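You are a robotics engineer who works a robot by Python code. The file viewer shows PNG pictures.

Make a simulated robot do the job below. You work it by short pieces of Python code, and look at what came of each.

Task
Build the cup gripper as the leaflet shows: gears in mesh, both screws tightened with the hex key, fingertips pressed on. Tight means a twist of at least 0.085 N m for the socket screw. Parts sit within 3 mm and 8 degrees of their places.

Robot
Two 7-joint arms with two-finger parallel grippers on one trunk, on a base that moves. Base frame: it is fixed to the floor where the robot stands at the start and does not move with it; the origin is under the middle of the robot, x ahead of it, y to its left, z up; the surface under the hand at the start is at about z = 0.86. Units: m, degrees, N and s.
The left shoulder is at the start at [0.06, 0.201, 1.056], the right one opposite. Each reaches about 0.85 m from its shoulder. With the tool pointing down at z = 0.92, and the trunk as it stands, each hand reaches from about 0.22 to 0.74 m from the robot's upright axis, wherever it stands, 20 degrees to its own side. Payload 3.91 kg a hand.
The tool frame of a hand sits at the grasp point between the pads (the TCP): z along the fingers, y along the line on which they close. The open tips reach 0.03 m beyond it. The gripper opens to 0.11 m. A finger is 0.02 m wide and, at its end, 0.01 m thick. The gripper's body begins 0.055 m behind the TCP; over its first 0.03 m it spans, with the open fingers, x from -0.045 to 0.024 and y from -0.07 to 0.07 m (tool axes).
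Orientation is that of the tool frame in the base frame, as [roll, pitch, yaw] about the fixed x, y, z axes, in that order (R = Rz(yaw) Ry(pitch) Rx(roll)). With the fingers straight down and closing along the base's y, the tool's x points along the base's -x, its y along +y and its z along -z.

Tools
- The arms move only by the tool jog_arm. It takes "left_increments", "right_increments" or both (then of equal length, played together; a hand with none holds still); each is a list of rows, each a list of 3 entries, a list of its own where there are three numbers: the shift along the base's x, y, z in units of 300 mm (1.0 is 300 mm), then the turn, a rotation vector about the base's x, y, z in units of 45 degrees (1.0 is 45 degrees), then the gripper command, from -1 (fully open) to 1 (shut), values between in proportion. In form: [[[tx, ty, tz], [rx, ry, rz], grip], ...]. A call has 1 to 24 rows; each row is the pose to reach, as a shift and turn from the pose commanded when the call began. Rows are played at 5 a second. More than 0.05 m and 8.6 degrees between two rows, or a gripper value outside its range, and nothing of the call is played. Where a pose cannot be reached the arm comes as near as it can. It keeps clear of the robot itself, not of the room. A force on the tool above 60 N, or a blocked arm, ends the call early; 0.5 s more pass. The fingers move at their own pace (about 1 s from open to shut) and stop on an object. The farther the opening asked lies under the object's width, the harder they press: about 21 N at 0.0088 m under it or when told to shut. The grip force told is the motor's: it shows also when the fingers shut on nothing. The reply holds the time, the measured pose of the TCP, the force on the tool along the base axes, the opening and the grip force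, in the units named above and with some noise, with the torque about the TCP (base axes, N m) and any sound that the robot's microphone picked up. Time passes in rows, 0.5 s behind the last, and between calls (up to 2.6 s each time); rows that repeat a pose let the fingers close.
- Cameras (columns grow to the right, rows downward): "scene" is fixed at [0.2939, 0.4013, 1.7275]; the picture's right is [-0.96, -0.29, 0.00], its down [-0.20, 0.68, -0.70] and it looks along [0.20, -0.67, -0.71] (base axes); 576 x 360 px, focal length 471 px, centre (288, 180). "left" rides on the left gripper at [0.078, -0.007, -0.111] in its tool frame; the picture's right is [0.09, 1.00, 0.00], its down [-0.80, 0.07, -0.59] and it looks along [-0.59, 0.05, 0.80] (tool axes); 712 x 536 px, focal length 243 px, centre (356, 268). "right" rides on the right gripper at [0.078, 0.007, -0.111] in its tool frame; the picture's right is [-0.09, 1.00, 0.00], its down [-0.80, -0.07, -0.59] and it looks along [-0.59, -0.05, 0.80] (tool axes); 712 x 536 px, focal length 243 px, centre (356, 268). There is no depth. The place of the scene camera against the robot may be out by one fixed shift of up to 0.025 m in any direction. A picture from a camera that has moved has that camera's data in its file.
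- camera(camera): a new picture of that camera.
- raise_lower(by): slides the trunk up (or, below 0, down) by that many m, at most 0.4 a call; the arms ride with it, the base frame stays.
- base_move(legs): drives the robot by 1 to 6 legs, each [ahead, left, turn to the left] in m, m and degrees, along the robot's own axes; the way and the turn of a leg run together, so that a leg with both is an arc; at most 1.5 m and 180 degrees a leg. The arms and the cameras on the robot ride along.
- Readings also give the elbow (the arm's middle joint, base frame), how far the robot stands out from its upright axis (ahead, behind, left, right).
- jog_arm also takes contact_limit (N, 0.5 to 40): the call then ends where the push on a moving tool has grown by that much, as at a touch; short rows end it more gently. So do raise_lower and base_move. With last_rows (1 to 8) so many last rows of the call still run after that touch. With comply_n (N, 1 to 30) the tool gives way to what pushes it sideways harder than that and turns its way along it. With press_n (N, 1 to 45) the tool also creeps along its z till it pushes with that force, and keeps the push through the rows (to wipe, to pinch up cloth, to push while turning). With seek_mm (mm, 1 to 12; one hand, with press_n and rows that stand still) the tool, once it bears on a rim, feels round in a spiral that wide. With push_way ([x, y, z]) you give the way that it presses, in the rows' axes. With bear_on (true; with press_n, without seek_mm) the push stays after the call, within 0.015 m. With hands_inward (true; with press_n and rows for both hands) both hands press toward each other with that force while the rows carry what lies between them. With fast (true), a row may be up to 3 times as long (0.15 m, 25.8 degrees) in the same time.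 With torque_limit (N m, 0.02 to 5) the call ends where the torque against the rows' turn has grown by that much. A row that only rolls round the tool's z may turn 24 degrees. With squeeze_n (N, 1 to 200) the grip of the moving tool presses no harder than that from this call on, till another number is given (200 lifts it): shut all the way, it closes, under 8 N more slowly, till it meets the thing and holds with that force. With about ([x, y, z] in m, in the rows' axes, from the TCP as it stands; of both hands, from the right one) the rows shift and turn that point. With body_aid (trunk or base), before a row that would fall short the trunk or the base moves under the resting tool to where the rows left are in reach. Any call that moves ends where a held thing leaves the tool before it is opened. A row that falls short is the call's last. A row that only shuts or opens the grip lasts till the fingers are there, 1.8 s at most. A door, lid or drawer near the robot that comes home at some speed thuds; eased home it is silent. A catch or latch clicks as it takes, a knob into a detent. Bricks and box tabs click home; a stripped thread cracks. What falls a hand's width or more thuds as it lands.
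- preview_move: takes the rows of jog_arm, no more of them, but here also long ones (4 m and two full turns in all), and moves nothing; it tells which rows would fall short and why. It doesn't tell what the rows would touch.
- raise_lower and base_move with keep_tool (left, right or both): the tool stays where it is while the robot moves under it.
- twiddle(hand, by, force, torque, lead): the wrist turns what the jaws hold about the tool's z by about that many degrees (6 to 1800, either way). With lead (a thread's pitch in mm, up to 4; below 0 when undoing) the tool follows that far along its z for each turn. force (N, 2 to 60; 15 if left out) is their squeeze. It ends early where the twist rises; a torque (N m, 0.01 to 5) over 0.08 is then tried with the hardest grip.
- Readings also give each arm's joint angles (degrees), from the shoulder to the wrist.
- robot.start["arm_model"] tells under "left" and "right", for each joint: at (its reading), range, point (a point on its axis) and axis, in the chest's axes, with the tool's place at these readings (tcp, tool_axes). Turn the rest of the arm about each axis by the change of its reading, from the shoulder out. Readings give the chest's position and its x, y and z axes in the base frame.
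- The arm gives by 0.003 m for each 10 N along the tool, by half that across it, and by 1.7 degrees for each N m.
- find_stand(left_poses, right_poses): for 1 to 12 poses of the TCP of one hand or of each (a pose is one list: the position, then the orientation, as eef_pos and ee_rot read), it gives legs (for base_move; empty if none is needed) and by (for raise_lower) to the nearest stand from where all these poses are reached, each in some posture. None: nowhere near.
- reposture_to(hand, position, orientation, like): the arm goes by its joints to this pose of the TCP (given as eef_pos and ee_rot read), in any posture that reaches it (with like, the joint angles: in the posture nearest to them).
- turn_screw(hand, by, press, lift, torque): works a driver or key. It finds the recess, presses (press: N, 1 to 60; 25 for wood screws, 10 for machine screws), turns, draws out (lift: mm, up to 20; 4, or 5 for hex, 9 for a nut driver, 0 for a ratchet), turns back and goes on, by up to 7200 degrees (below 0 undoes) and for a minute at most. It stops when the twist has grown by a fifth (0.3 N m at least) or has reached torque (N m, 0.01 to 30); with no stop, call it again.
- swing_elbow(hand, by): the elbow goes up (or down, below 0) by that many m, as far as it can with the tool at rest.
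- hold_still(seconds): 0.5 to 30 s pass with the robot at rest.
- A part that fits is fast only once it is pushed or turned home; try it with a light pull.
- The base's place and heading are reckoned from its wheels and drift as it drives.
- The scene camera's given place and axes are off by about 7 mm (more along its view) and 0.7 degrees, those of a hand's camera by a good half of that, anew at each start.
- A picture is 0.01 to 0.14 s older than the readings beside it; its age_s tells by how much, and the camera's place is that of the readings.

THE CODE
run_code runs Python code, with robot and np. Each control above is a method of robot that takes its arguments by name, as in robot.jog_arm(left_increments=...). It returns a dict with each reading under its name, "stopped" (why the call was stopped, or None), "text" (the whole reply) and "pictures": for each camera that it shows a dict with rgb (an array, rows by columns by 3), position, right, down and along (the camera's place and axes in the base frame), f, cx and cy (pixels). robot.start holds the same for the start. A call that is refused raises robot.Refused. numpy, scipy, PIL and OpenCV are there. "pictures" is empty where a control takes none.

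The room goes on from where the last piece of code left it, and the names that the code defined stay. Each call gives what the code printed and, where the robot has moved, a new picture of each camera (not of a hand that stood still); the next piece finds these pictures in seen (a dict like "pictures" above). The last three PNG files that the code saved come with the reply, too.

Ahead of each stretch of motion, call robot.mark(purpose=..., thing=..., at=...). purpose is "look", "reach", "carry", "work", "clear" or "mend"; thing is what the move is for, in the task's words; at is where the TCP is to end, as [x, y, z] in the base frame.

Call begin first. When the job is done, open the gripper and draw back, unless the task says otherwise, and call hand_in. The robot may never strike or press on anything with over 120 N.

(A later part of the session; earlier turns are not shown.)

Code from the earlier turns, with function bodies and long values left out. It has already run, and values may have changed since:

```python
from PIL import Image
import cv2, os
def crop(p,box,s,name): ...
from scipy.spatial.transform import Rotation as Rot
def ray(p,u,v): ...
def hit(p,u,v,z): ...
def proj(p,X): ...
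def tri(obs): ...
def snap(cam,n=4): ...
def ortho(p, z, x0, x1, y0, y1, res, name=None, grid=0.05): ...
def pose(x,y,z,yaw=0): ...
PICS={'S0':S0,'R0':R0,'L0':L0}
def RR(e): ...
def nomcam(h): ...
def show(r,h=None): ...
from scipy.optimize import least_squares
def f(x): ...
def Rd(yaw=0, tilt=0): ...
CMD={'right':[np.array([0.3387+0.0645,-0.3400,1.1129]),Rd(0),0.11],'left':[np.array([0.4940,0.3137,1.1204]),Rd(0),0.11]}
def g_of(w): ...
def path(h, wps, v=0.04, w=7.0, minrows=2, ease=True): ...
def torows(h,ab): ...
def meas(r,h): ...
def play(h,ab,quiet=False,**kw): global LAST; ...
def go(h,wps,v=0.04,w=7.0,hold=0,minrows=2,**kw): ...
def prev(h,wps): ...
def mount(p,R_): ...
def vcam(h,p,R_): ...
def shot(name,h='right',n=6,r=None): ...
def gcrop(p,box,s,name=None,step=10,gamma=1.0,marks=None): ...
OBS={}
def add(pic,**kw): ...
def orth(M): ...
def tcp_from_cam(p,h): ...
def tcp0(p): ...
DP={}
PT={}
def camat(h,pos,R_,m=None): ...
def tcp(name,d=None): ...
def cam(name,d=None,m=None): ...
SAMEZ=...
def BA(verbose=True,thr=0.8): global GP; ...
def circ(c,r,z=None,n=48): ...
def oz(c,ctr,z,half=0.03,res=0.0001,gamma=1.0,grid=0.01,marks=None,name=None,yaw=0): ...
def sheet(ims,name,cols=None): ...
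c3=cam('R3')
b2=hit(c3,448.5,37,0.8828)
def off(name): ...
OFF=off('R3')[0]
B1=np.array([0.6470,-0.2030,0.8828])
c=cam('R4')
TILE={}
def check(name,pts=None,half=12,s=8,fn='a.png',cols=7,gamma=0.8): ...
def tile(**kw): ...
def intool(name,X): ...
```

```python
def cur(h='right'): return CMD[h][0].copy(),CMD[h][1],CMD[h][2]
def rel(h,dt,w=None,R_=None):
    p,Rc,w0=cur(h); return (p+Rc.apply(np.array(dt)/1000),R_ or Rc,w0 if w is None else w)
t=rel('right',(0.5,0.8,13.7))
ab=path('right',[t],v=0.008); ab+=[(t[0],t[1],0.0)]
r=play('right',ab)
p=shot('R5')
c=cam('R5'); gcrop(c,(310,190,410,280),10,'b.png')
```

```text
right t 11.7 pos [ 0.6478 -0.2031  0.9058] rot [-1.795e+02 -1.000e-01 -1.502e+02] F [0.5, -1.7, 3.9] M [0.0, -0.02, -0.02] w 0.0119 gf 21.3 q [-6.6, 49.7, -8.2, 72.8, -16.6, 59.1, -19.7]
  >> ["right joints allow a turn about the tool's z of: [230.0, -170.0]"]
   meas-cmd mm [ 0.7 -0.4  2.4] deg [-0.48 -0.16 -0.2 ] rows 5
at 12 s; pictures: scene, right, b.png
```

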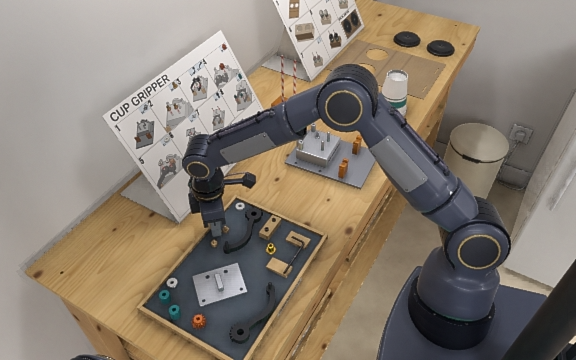

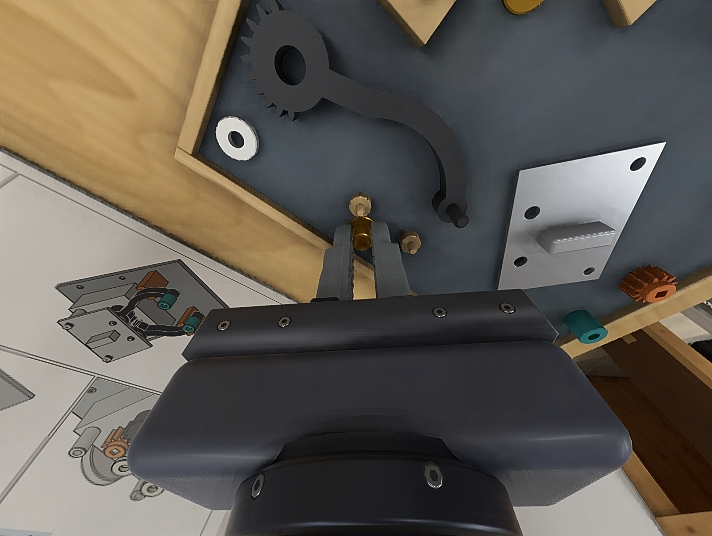

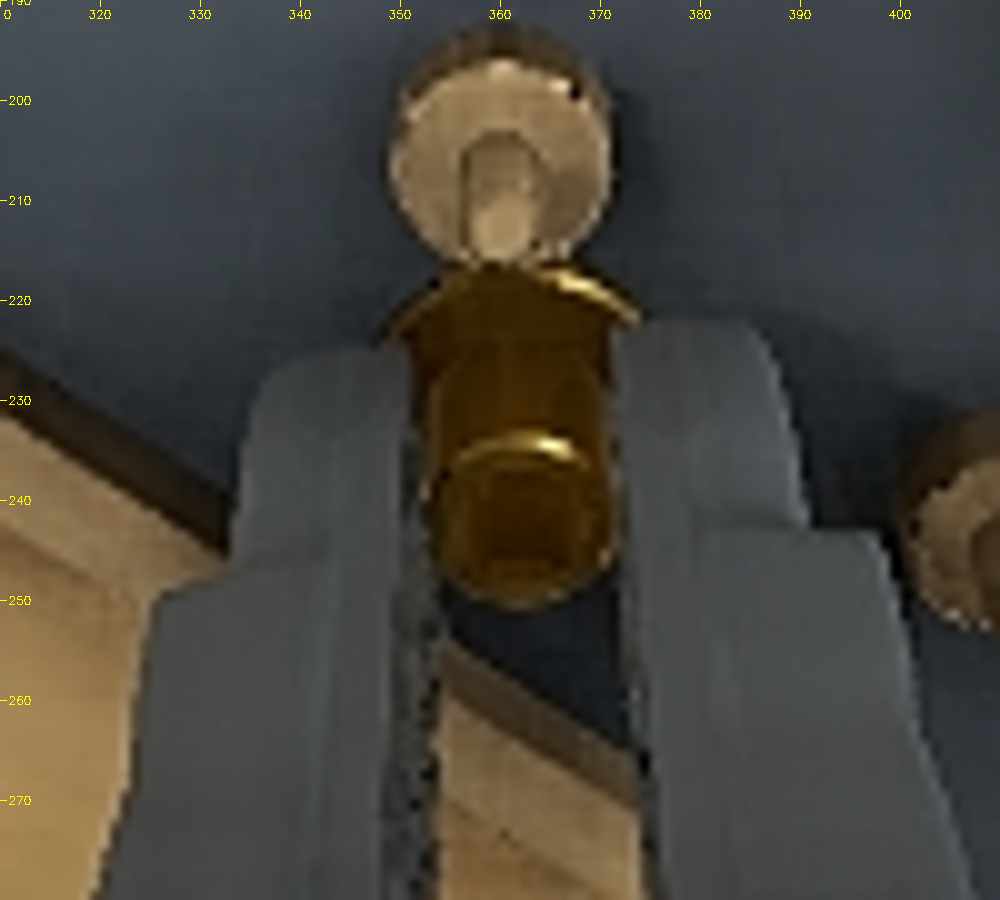

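```python
def patch(c,X,half,res):
    n=int(round(2*half/res))+1; a=(np.arange(n)-(n-1)/2)*res
    U,V=np.meshgrid(a,a,indexing='ij'); W=np.stack([X[0]+U,X[1]+V,np.full_like(U,X[2])],-1)
    uv=proj(c,W).astype(np.float32)
    g=c['rgb'].astype(np.float32)
    return cv2.remap(g,uv[...,0]-0.5,uv[...,1]-0.5,cv2.INTER_CUBIC),uv
def track(name,pts,half=0.006,srch=0.003,minc=0.85,verbose=True):
    c=cam(name); res=0.0002; got={}
    for n in pts:
        X=PT[n]; q=proj(c,X)
        if (X-c['position'])@c['along']<0.02 or not(6<q[0]<706 and 6<q[1]<530): continue
        refs=[k[0] for k in OBS if k[1]==n and k[0]!=name and k[0]!='S0']
        if not refs: continue
        def sim(k):
            a=cam(k)['position']-X;b=c['position']-X
            return np.arccos(a@b/np.linalg.norm(a)/np.linalg.norm(b)*0.999999)+np.linalg.norm(a)*2
        ref=min(refs,key=sim); cr=cam(ref); Xr=hit(cr,*OBS[(ref,n)],X[2])
        T,_=patch(cr,Xr,half,res); I_,_=patch(c,X,half+srch,res)
        m=cv2.matchTemplate(I_,T,cv2.TM_CCOEFF_NORMED); i,j=np.unravel_index(m.argmax(),m.shape)
        if m[i,j]<minc or i in(0,m.shape[0]-1) or j in(0,m.shape[1]-1): continue
        di=0.5*(m[i-1,j]-m[i+1,j])/(m[i-1,j]-2*m[i,j]+m[i+1,j]); dj=0.5*(m[i,j-1]-m[i,j+1])/(m[i,j-1]-2*m[i,j]+m[i,j+1])
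        k0=(m.shape[0]-1)/2; Y=X+[(i+di-k0)*res,(j+dj-k0)*res,0]; got[n]=proj(c,Y)
        OBS[(name,n)]=got[n]
    if verbose: print(name,'tracked',list(got))
    return got
def pnp(name,verbose=True):
    ns=[k[1] for k in OBS if k[0]==name and k[1] in PT]; X=np.array([PT[n] for n in ns]); uv=np.array([OBS[(name,n)] for n in ns])
    f=lambda d: np.r_[((proj(cam(name,d),X)-uv)/0.35).ravel(),d/np.r_[[0.0006]*3,[np.radians(0.1)]*3]]
    s=least_squares(f,np.zeros(6),loss='soft_l1',f_scale=2,x_scale=1e-3); DP[name]=s.x
    e=proj(cam(name),X)-uv
    if verbose: print(name,'dp',np.round(s.x[:3]*1e3,2),np.round(np.degrees(s.x[3:]),2),'rms',np.round(np.sqrt((e**2).mean()),2),{n:np.round(a,1).tolist() for n,a in zip(ns,e) if np.abs(a).max()>0.8},'| tcp',np.round(tcp(name)[0],4),'off',np.round(off(name)[0]*1e3,2),np.round(off(name)[1],2))
TRAYPTS=['h1','h2','h3','h4','c1','c2','c3','c4','w1','w2','bk1','bk2','bk3','kb1','kb2','pi','t1','t2','s1','s2','trNR','trNL','k1','k2']
track('R5',TRAYPTS); pnp('R5')
c=cam('R5'); X=hit(c,362,242.3,PT['b1'][2]); print(X,intool('R5',X)*1e3,intool('R5',PT['b1'])*1e3)
for n in ['b1','h1','w1','fA','pi','t1','s1','pL','pR','oL','oR']: print(n,np.round(PT[n],4))
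```

```text
R5 tracked ['h1', 'h2', 'h3', 'h4', 'c1', 'c2', 'c3', 'c4', 'w1', 'bk1', 'kb2', 'pi', 't1']
R5 dp [-0.32 -0.27 -0.69] [ 0.06 -0.02 -0.06] rms 0.49 {'c2': [-0.5, 2.3]} | tcp [ 0.6473 -0.2039  0.9055] off [ 0.19 -1.18  2.16] [-0.37 -0.17 -0.33]
[ 0.64784703 -0.20389842  0.88362413] [-0.45158369 -0.13037847 21.91781824] [ 0.29766528  0.94680757 21.91079019]
b1 [ 0.6467 -0.2033  0.8836]
h1 [ 0.5877 -0.1085  0.8705]
w1 [ 0.6238 -0.2926  0.8708]
fA [ 0.5799 -0.2712  0.8809]
pi [0.5942 0.0167 0.8858]
t1 [0.6462 0.0133 0.8885]
s1 [ 0.528  -0.2627  0.8859]
pL [ 0.4739 -0.5148  0.9283]
pR [ 0.4672 -0.5543  0.9283]
oL [ 0.5278 -0.5019  0.9259]
oR [ 0.5142 -0.5796  0.9259]
at 12 s; pictures: none, as the robot has not moved
```

```python
del OBS[('R5','c2')]
robot.mark(purpose='carry',thing='brass bushing',at=[0.467,-0.554,0.94])
p0,R0_,_=cur()
r=go('right',[(p0+[0,0,0.035],R0_,0),((0.60,-0.28,0.985),Rd(20),0),((0.505,-0.475,0.995),Rd(0),0)])
p=shot('R6')
JIGPTS=['jNR','jNL','jFL','js1','js2','pL','pR','oL','oR','k1','k2']
c=cam('R6'); gcrop(c,(130,0,420,300),4.5,'b.png',step=20,marks=[(proj(c,np.array([PT[n] for n in JIGPTS])),(255,0,0))])
```

```text
right t 14.4 pos [ 0.5054 -0.4744  0.9954] rot [-179.8    0.2  180. ] F [-0.2, 0.0, 0.9] M [0.02, 0.0, -0.02] w 0.0119 gf 21.1 q [15.5, 23.4, -18.4, 82.7, -11.0, 64.4, -28.0]
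  >> ["right joints allow a turn about the tool's z of: [250.0, -150.0]"]
   meas-cmd mm [0.4 0.6 0.4] deg [-0.2 -0.2 -0. ] rows 11
at 14 s; pictures: scene, right, b.png
```

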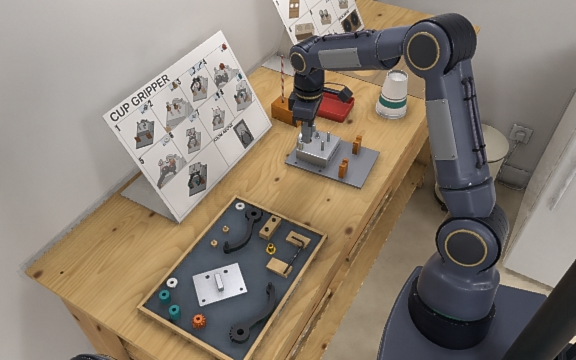

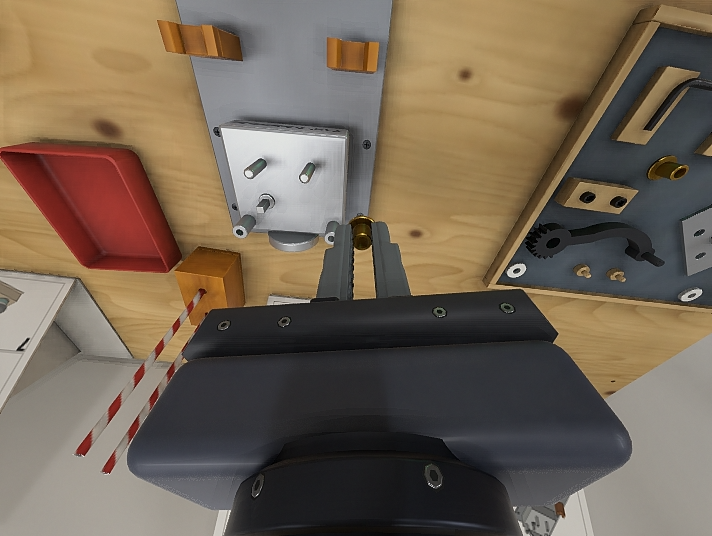

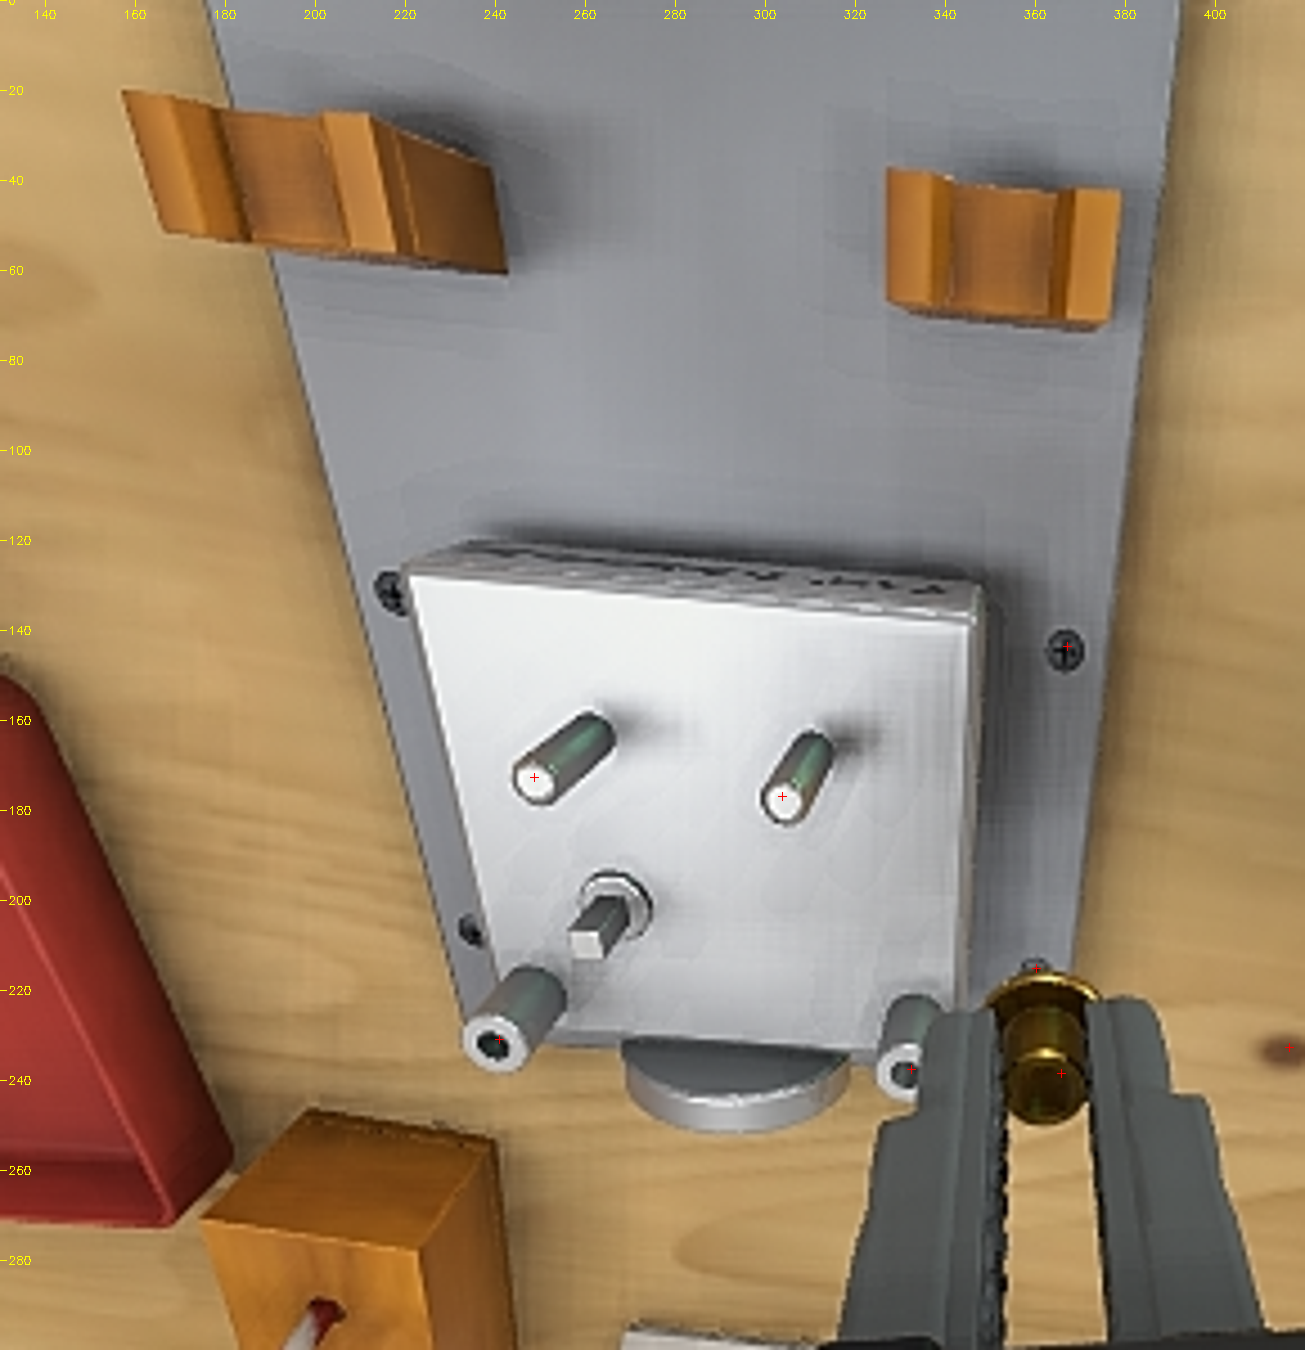

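```python
add('R6',sh=(260.4,209.6),rR1=(157.1,20),rR2=(166.2,51.6),rR3=(212,25.1),rR4=(217.3,56.2),rL1=(327.1,37.3),rL2=(326.9,66.4),rL3=(378.9,42.4),rL4=(376.7,71.6))
add('R1',sh=(221,250.3),rR1=(165.7,170.5),rR2=(169.2,180.8),rR3=(191.3,171.7),rR4=(194.7,182.5),rL1=(246,176.3),rL2=(247,186.7),rL3=(271.2,177.8),rL4=(272.2,188.2))
SAMEZ.append(['rR1','rR2','rR3','rR4','rL1','rL2','rL3','rL4'])
for n in ['sh','rR1','rR2','rR3','rR4','rL1','rL2','rL3','rL4']: PT[n]=tri([(cam(k[0]),*v) for k,v in OBS.items() if k[1]==n])[0]
track('R6',['w1','w2','k1','k2','c1','h1','h2'],half=0.01)
check('R6',['pR','pL','oR','oL','sh','js1','s1','s2','fA','b2','bk1','bk2','bk3','trNR','rR1','rR2','rR3','rR4','rL1','rL2','rL3','rL4','w1','w2','k1','k2'],gamma=1)
```

```text
R6 tracked ['w1', 'w2', 'k1', 'k2', 'c1']
at 14 s; pictures: a.png
```

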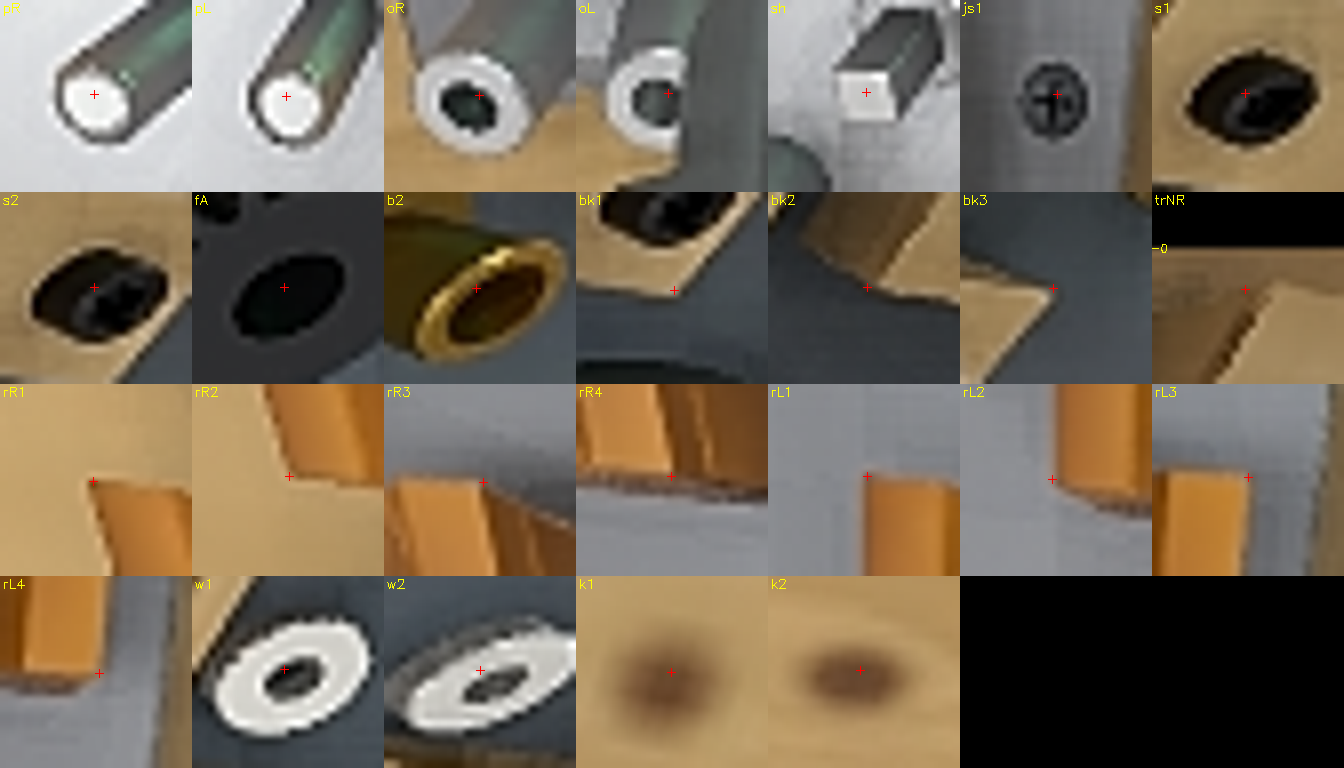

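```python
tile(pR=(95,102),pL=(288,104),oR=(469,104),oL=(659,102),sh=(866,96),js1=(1053,100),fA=(289,296),b2=(491,300),bk1=(675,297),bk2=(874,289),bk3=(1055,289),rR1=(90,481),rR2=(288,474),rR3=(480,479),rR4=(672,477),rL1=(864,477),rL2=(1056,484),rL3=(1249,472),rL4=(98,675),w1=(292,678),w2=(495,683),k1=(665,681),k2=(855,678),s1=(1270,104),s2=(118,300))
OBS[('R3','b2')]=np.array([448.5,37.])
for k in [('R1','s1'),('R1','s2'),('R0','s1'),('R0','s2'),('S0','s1'),('S0','s2')]: OBS.pop(k)
add('R3',s1=(331,13))
SAMEZ.append(['b1','b2'])
BA()
for n in ['b1','b2','s1','s2','bk1','pL','pR','oL','oR','sh','rR1','rR2','rR3','rR4','rL1','rL2','rL3','rL4','k1','h1','w1']: print(n,np.round(PT[n],4))
print(off('R6'),off('R5'),off('R4'))
c=cam('R6'); X=hit(c,362,242.3,tcp('R6')[0][2]-0.0219); gcrop(c,(330,205,395,260),14,'b.png',marks=[(proj(c,circ(X,0.0065)),(255,0,0),'c'),(proj(c,circ(X,0.011,X[2]-0.015)),(0,255,0),'c')]); print(intool('R6',X)*1e3)
```

```text
right mount mm [ 3.61 -2.75 -5.18] deg [ 0.33 -0.25  0.33] sd [0.67 0.31 0.91] [0.08 0.1  0.09]
left mount mm [-4.24 -1.29  5.08] deg [-0.22 -0.2  -0.17] sd [1.81 1.81 2.1 ] [0.18 0.2  0.15]
GP [ 9.72  0.28 28.94 -0.07] cost 63.18968747940394
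L0 [0.8 0.1 0.1] [-0.02 -0.02 -0.01] rms 0.16 {}
L1 [-0.  -0.  -0.2] [0.03 0.01 0.02] rms 0.12 {}
R0 [ 0.2 -0.9  0. ] [-0.03 -0.01  0.04] rms 0.19 {}
R1 [ 0.2 -0.1  0.5] [ 0.04 -0.01  0.04] rms 0.23 {}
R2 [-0.5  0.  -0. ] [-0.    0.03 -0.01] rms 0.14 {}
R3 [0.4 0.3 1.1] [ 0.   -0.05  0.  ] rms 0.2 {}
R4 [ 0.  -0.  -0.3] [ 0.   -0.03 -0.02] rms 0.14 {}
R5 [-0.2 -0.2 -0.4] [ 0.06  0.   -0.02] rms 0.11 {}
R6 [-0.   0.2 -0.7] [-0.05  0.08  0.  ] rms 0.14 {}
S0 [ 3.2 -3.1  0.9] [ 0.25 -0.07 -0.18] rms 0.18 {}
[ 0.1 -0.5] [-0.1 -0.9] [-0.1 -0. ] [-0.2  0. ] [-0.1 -0. ] [0.1 0.9] [0.1 0.5] [ 0.3 -0.1] 
b1 [ 0.6467 -0.2033  0.8841]
b2 [ 0.5125 -0.1906  0.8841]
s1 [ 0.5279 -0.2621  0.8883]
s2 [ 0.5353 -0.2314  0.8884]
bk1 [ 0.55   -0.2204  0.8832]
pL [ 0.4743 -0.5144  0.9286]
pR [ 0.4676 -0.5539  0.9286]
oL [ 0.529  -0.5029  0.9247]
oR [ 0.5153 -0.581   0.9247]
sh [ 0.4988 -0.5585  0.9207]
rR1 [ 0.3823 -0.5845  0.9108]
rR2 [ 0.3957 -0.5871  0.9108]
rR3 [ 0.3872 -0.5533  0.9108]
rR4 [ 0.4012 -0.5559  0.9107]
rL1 [ 0.3991 -0.4865  0.9108]
rL2 [ 0.4124 -0.4889  0.9108]
rL3 [ 0.4041 -0.4553  0.9107]
rL4 [ 0.4177 -0.4577  0.9107]
k1 [ 0.4247 -0.3832  0.8589]
h1 [ 0.5878 -0.1086  0.8709]
w1 [ 0.6238 -0.2923  0.8719]
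(array([6.76382528e-04, 5.44876859e-04, 5.25228733e-05]), array([-0.23411686, -0.10546961, -0.04155967])) (array([ 0.00035884, -0.00112286,  0.00248775]), array([-0.36271803, -0.14610659, -0.29107483])) (array([-0.00041147, -0.00064014,  0.00025779]), array([-0.20721636, -0.06293767, -0.23226458]))
[-0.36481988 -0.13222657 21.90143224]
at 14 s; pictures: b.png
```

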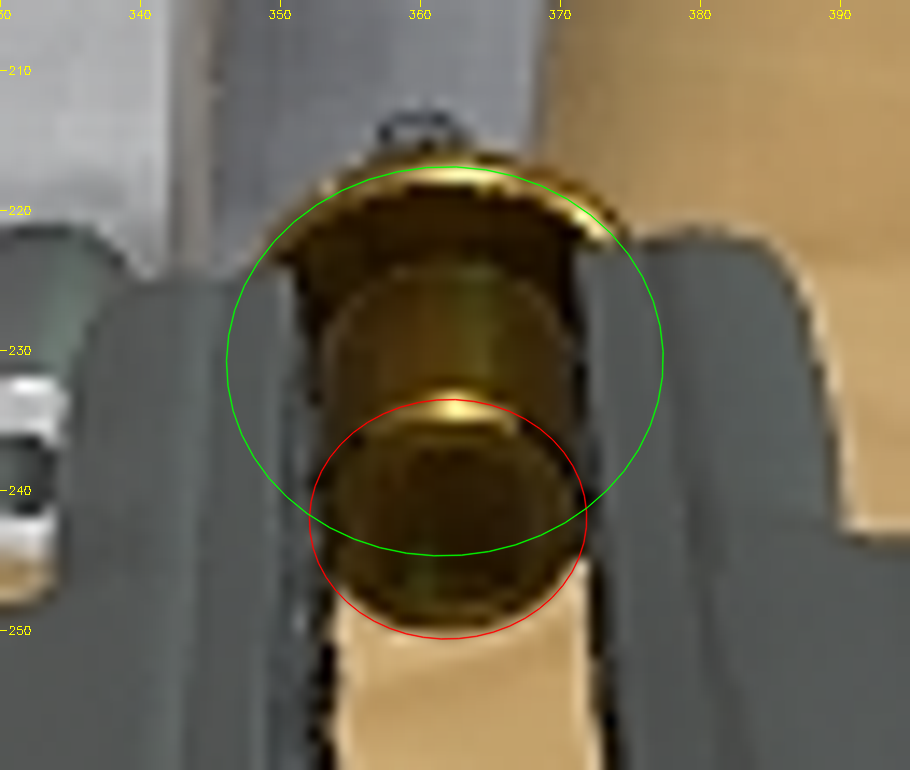

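```python
OFF=np.array([0.0005,0.0002,0.0001])
JY=np.degrees(np.arctan2(-(PT['oL']-PT['oR'])[0],(PT['oL']-PT['oR'])[1]));print(JY)
tg=np.r_[PT['pR'][:2]-[0.0002,-0.0001],0.972]-OFF
r=go('right',[(tg+[0.004,0.008,0.012],Rd(-9),0),(tg,Rd(-10),0)],v=0.03)
p=shot('R7')
JIGPTS=['pR','pL','oR','oL','sh','js1','js2','rR1','rR2','rR3','rR4','rL1','rL2','rL3','rL4','k1','k2','jNR','jNL']
check('R7',JIGPTS,gamma=1)
c=cam('R7'); gcrop(c,(300,170,460,290),8,'b.png',marks=[(proj(c,circ(PT['pR'],0.004)),(255,0,0),'c'),(proj(c,circ(PT['pR'],0.004,0.90)),(0,255,0),'c'),(proj(c,circ(PT['pL'],0.004,0.90)),(0,255,0),'c')])
```

```text
-9.956658307011798
right t 15.9 pos [ 0.4672 -0.5528  0.9708] rot [-179.6    0.   169.9] F [-0.2, -1.3, 0.1] M [0.01, 0.02, -0.01] w 0.0119 gf 21.4 q [25.8, 26.1, -21.1, 78.4, -6.1, 62.9, -31.5]
  >> ["right joints allow a turn about the tool's z of: [240.0, -150.0]"]
   meas-cmd mm [ 0.3  1.2 -1.1] deg [-0.39  0.07 -0.1 ] rows 6
at 16 s; pictures: scene, right, a.png, b.png
```

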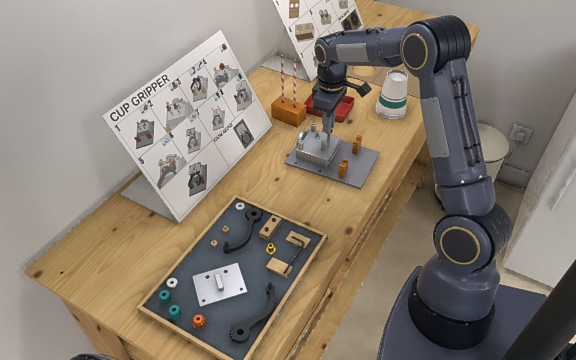

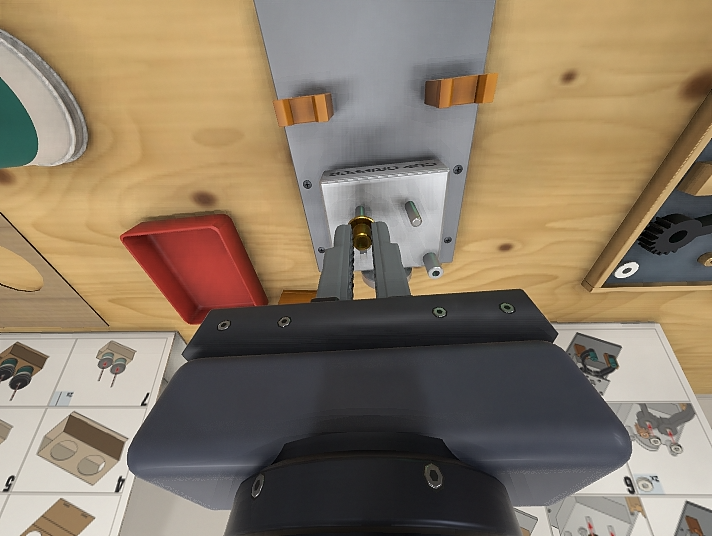

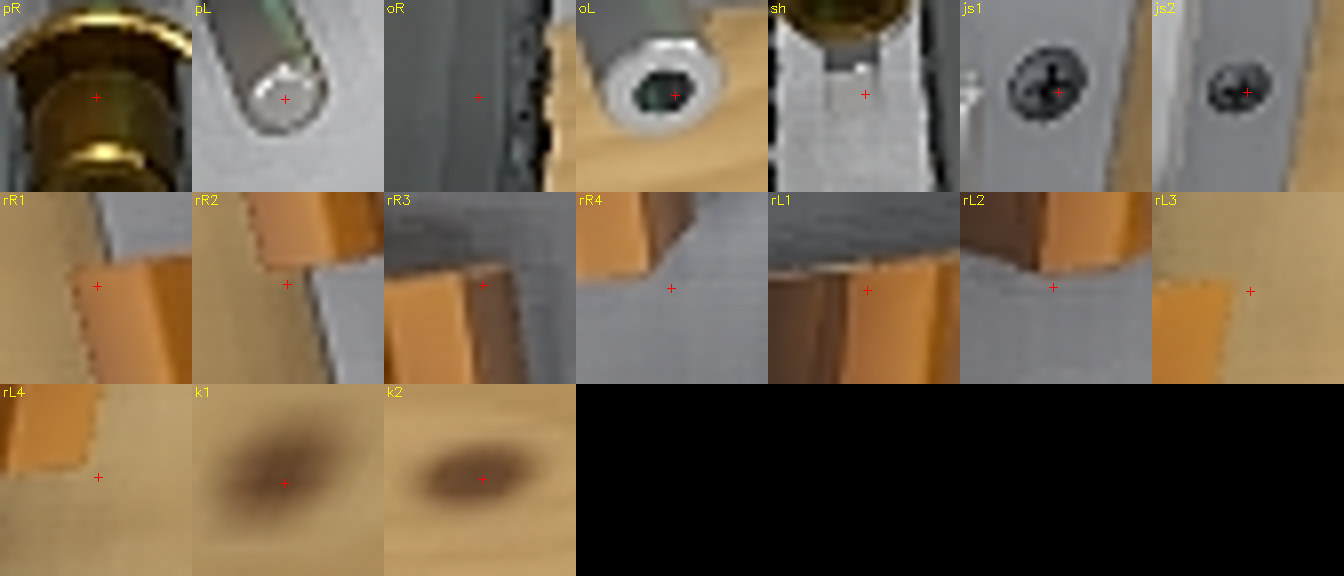

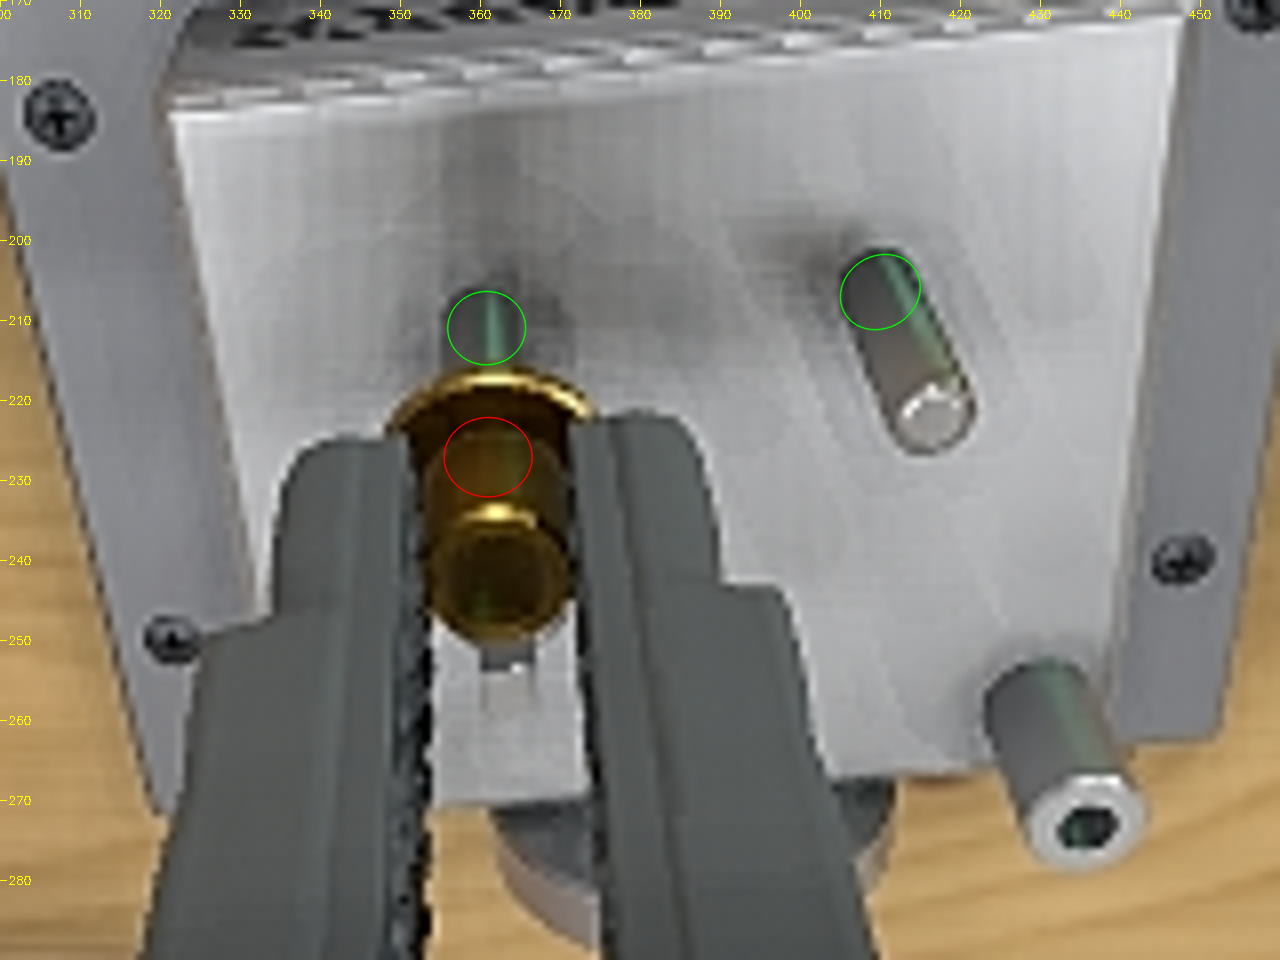

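```python
tile(pL=(283,99),oL=(663,91),sh=(852,93),js1=(1047,83),js2=(1239,87),rR1=(71,268),rR2=(266,269),rR3=(464,276),rR4=(650,273),rL1=(850,271),rL2=(1040,270),rL3=(1234,281),rL4=(85,464),k1=(280,473),k2=(476,474))
add('R7',js3=(307.4,184.5),js4=(321.5,250),jFL=(452.3,262.3)); add('R6',js3=(217.3,131.6),js4=(235.3,207.1))
SAMEZ[12]+=['js3','js4']; print(SAMEZ[12])
track('R7',['w1'],half=0.01)
BA()
for n in ['pL','pR','oL','oR','sh','rR1','k1','h1','w1']: print(n,np.round(PT[n],4))
print(off('R7'), intool('R7',PT['pR'])*1e3, np.linalg.norm(PT['pL']-PT['pR']),np.linalg.norm(PT['oL']-PT['oR']),np.linalg.norm(PT['h1']-PT['h2']),np.linalg.norm(PT['h3']-PT['h4']))
c=cam('R7'); gcrop(c,(340,190,430,260),14,'b.png',marks=[(proj(c,circ(PT['pL'],0.004)),(255,0,0),'c'),(proj(c,circ(PT['pR'],0.004,0.90)),(0,255,0),'c'),(proj(c,circ(PT['pL'],0.004,0.90)),(0,255,0),'c')])
```

```text
['js1', 'js2', 'js3', 'js4']
R7 tracked ['w1']
right mount mm [ 3.86 -2.61 -5.28] deg [ 0.35 -0.26  0.37] sd [0.66 0.29 0.9 ] [0.08 0.1  0.09]
left mount mm [-4.24 -1.1   4.94] deg [-0.22 -0.2  -0.14] sd [1.78 1.77 2.09] [0.18 0.19 0.15]
GP [ 9.74  0.33 29.    0.03] cost 76.7371721152207
L0 [0.7 0.1 0.1] [-0.02 -0.02 -0.01] rms 0.16 {}
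L1 [-0.  -0.  -0.2] [0.03 0.01 0.02] rms 0.12 {}
R0 [-0.2 -0.8  0.2] [-0.03 -0.02  0.02] rms 0.19 {}
R1 [-0.2 -0.   0.7] [ 0.03 -0.01  0.02] rms 0.26 {'rR1': [-0.1, -0.8]}
R2 [-0.5 -0.   0.1] [-0.02  0.03 -0.01] rms 0.15 {}
R3 [0.4 0.2 1.1] [ 0.01 -0.04  0.  ] rms 0.2 {}
R4 [ 0.  -0.1 -0.3] [-0.   -0.03 -0.02] rms 0.14 {}
R5 [-0.1 -0.3 -0.4] [ 0.06  0.   -0.02] rms 0.11 {}
R6 [-0.3 -0.1 -0.5] [-0.03  0.09  0.01] rms 0.16 {}
R7 [ 0.8  0.6 -0.4] [-0.01 -0.    0.02] rms 0.19 {}
S0 [ 3.9 -2.5  1.9] [ 0.25 -0.03 -0.22] rms 0.2 {}
[ 0.1 -0.5] [-0.  -0.9] [-0.2 -0.1] [-0.3  0. ] [-0.1  0. ] [0.1 1. ] [0.1 0.5] [ 0.3 -0.1] 
pL [ 0.4736 -0.5143  0.93  ]
pR [ 0.4667 -0.5536  0.93  ]
oL [ 0.5288 -0.5034  0.9244]
oR [ 0.515  -0.5817  0.9244]
sh [ 0.4984 -0.5589  0.9208]
rR1 [ 0.3815 -0.5852  0.9103]
k1 [ 0.4244 -0.3834  0.8589]
h1 [ 0.5877 -0.1087  0.8709]
w1 [ 0.6236 -0.2924  0.872 ]
(array([ 0.00135579,  0.00153233, -0.00041992]), array([-0.35802765,  0.13401201, -0.06912722])) [ 1.22331126 -1.12397594 41.50047191] 0.03987040304032102 0.07947865167339299 0.03993688855867381 0.07990343509888527
at 16 s; pictures: b.png
```

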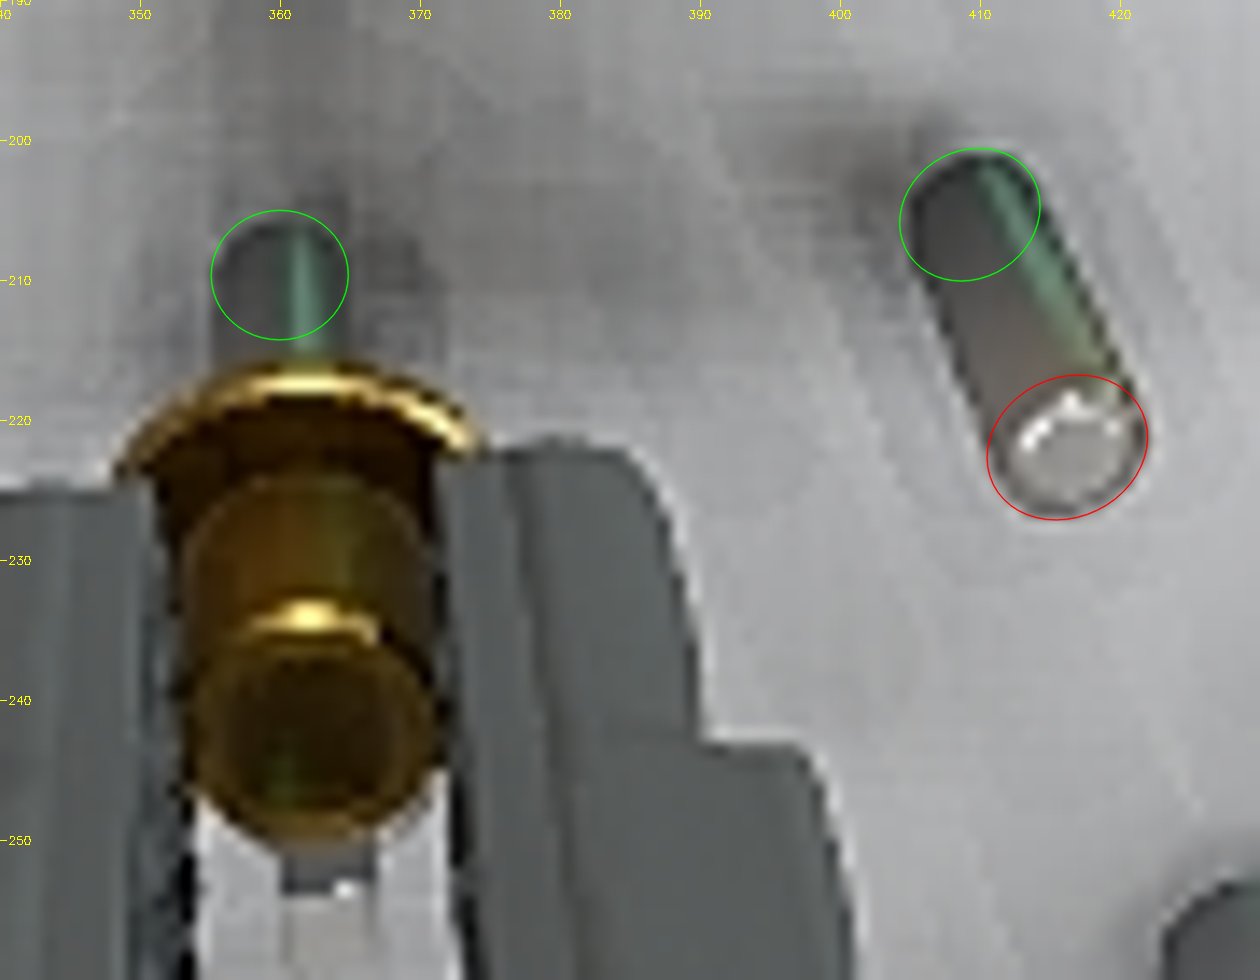

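```python
def toolpt(u,v,zt,h='right'):
    c=camat(h,np.zeros(3),Rot.identity()); return hit(c,u,v,zt/1000)*1000
print(toolpt(362,242.3,21.9))
a=rel('right',(1.1,-1.05,0.5)); b=(a[0]+[0,0,-0.034],a[1],0)
ab=[a,a]+[(a[0]+(b[0]-a[0])*k/8,a[1],0) for k in range(1,9)]
r=play('right',ab,contact_limit=6)
p=shot('R8'); c=cam('R8'); gcrop(c,(300,170,460,290),8,'b.png')
```

```text
[-0.22214292 -0.11499139 21.9       ]
right t 18.2 pos [ 0.4663 -0.5547  0.9396] rot [179.9  -0.2 170. ] F [0.4, 1.8, 2.4] M [0.06, -0.01, 0.01] w 0.0119 gf 21.4 q [27.6, 29.0, -20.7, 79.9, -5.1, 58.5, -32.5]
  >> ["right joints allow a turn about the tool's z of: [240.0, -150.0]"]
   meas-cmd mm [0.7 0.1 2.2] deg [ 0.13  0.18 -0.  ] rows 10
at 18 s; pictures: scene, right, b.png
```

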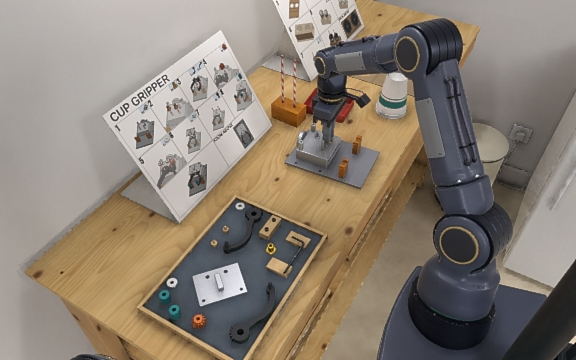

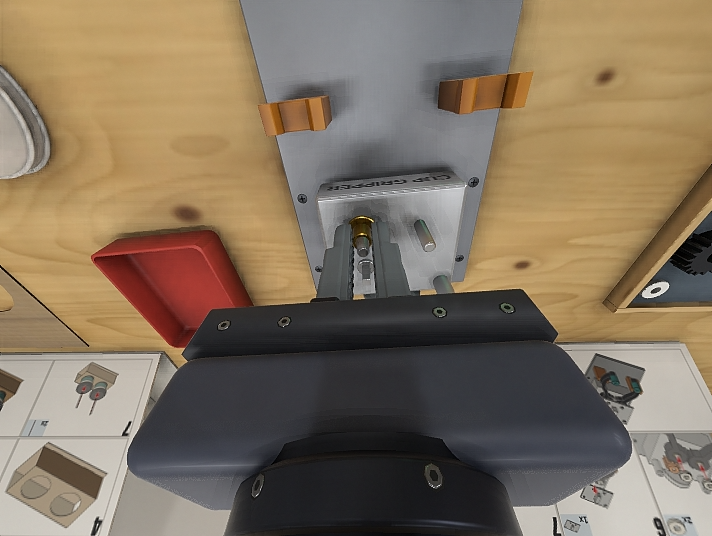

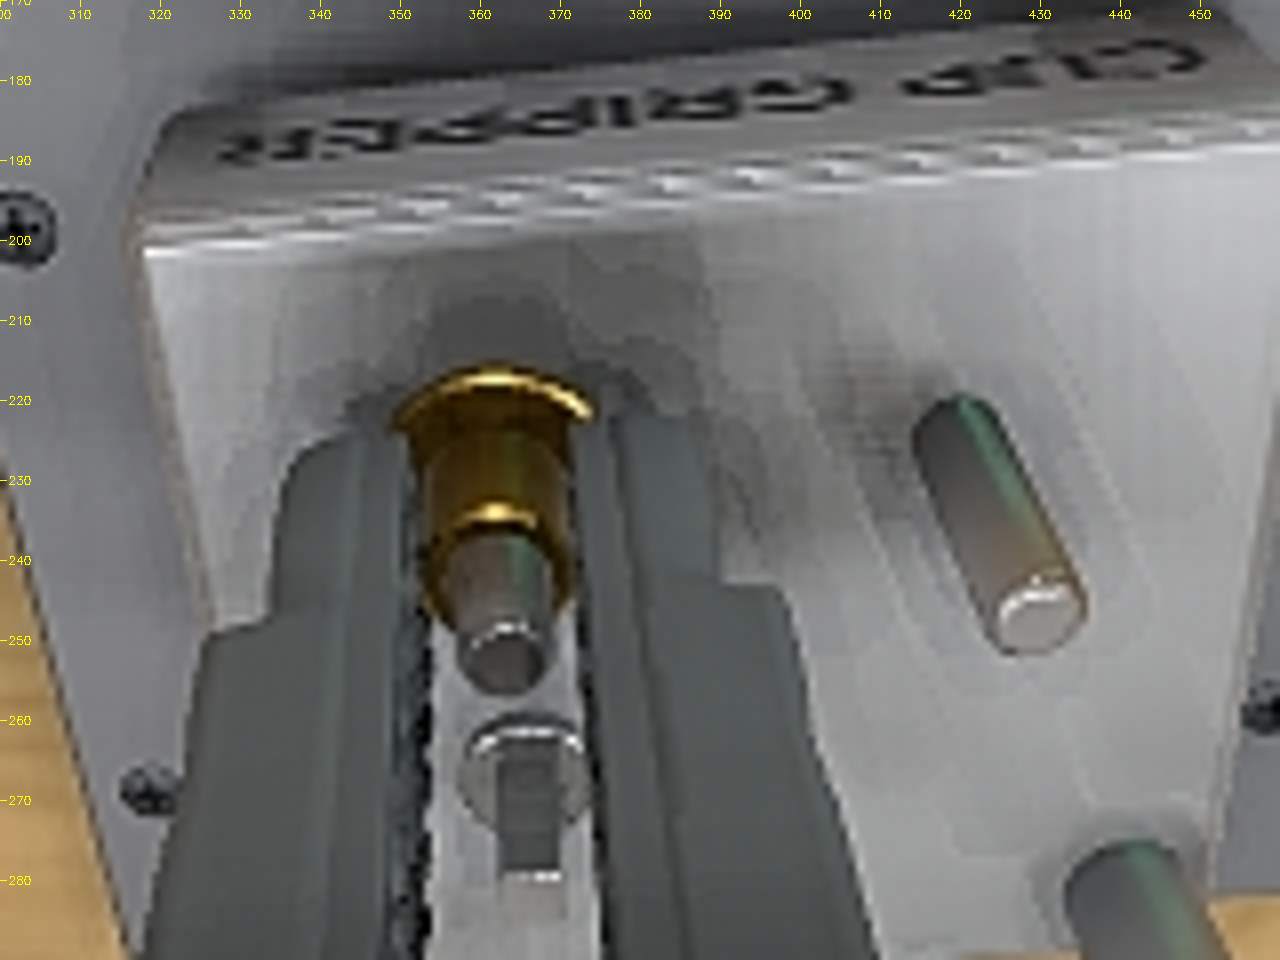

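```python
track('R8',['js1','js2','js3','js4','k1','k2','w1'],half=0.005); add('R8',pL=(429.7,247),pR=(362.8,252.3)); pnp('R8')
print('bushing top z',tcp('R8')[0][2]-0.0219)
p0,Rc,_=cur()
robot.mark(purpose='clear',thing='brass bushing',at=(p0+[0,0,0.045]).tolist())
r=play('right',[(p0+[0,0,0.001],Rc,0.024)]*2+[(p0+[0,0,z],Rc,0.024) for z in (0.008,0.022,0.04)],quiet=True)
p=shot('R9',n=3)
tg=np.r_[PT['b2'][:2],0.884+0.0195]
robot.mark(purpose='reach',thing='brass bushing',at=tg.tolist())
ab=path('right',[((0.48,-0.50,0.99),Rd(-12),0.024),((0.51,-0.23,0.965),Rd(-23),0.024),(tg+[0,0,0.035],Rd(-25),0.024)])
ab=ab[:-1]+[(tg+[0,0,z],Rd(-25),0.024) for z in (0.028,0.016,0.007,0.002,0,0,0)]+[(tg,Rd(-25),0)]
r=play('right',ab)
p=shot('R10'); track('R10',TRAYPTS); pnp('R10')
a=gcrop(cam('R9'),(300,170,460,290),5); b=gcrop(cam('R10'),(320,200,400,260),10); sheet([a,b],'a.png')
```

```text
R8 tracked ['js1', 'js2', 'js3', 'js4', 'k1', 'k2', 'w1']
R8 dp [ 0.92  0.11 -0.41] [-0.12  0.   -0.03] rms 0.24 {} | tcp [ 0.4671 -0.5542  0.939 ] off [1.5  0.65 1.64] [-0.08  0.14 -0.06]
bushing top z 0.9171373298876387
right t 24.5 pos [ 0.5133 -0.1896  0.9037] rot [179.9  -0.2 155.2] F [0.6, 0.3, 0.3] M [-0.03, -0.02, 0.01] w 0.0121 gf 20.9 q [-18.2, 34.2, -18.3, 106.4, -14.3, 42.7, 38.4]
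  >> ["right joints allow a turn about the tool's z of: [200.0, -240.0]"]
   meas-cmd mm [1.  1.  0.2] deg [0.17 0.14 0.2 ] rows 19
R10 tracked ['h1', 'h2', 'h4', 'c1', 'c2', 'c3', 'c4', 'w2', 'kb1', 'kb2', 't2', 'k1']
R10 dp [-0.82  0.18  0.07] [-0.1   0.07 -0.11] rms 0.59 {'c3': [1.5, 0.3], 'w2': [1.9, 0.1], 'kb2': [-0.2, -0.8], 't2': [-0.8, -0.0]} | tcp [ 0.5121 -0.1893  0.9042] off [-0.28  1.36  0.66] [0.08 0.17 0.12]
at 25 s; pictures: scene, right, a.png
```

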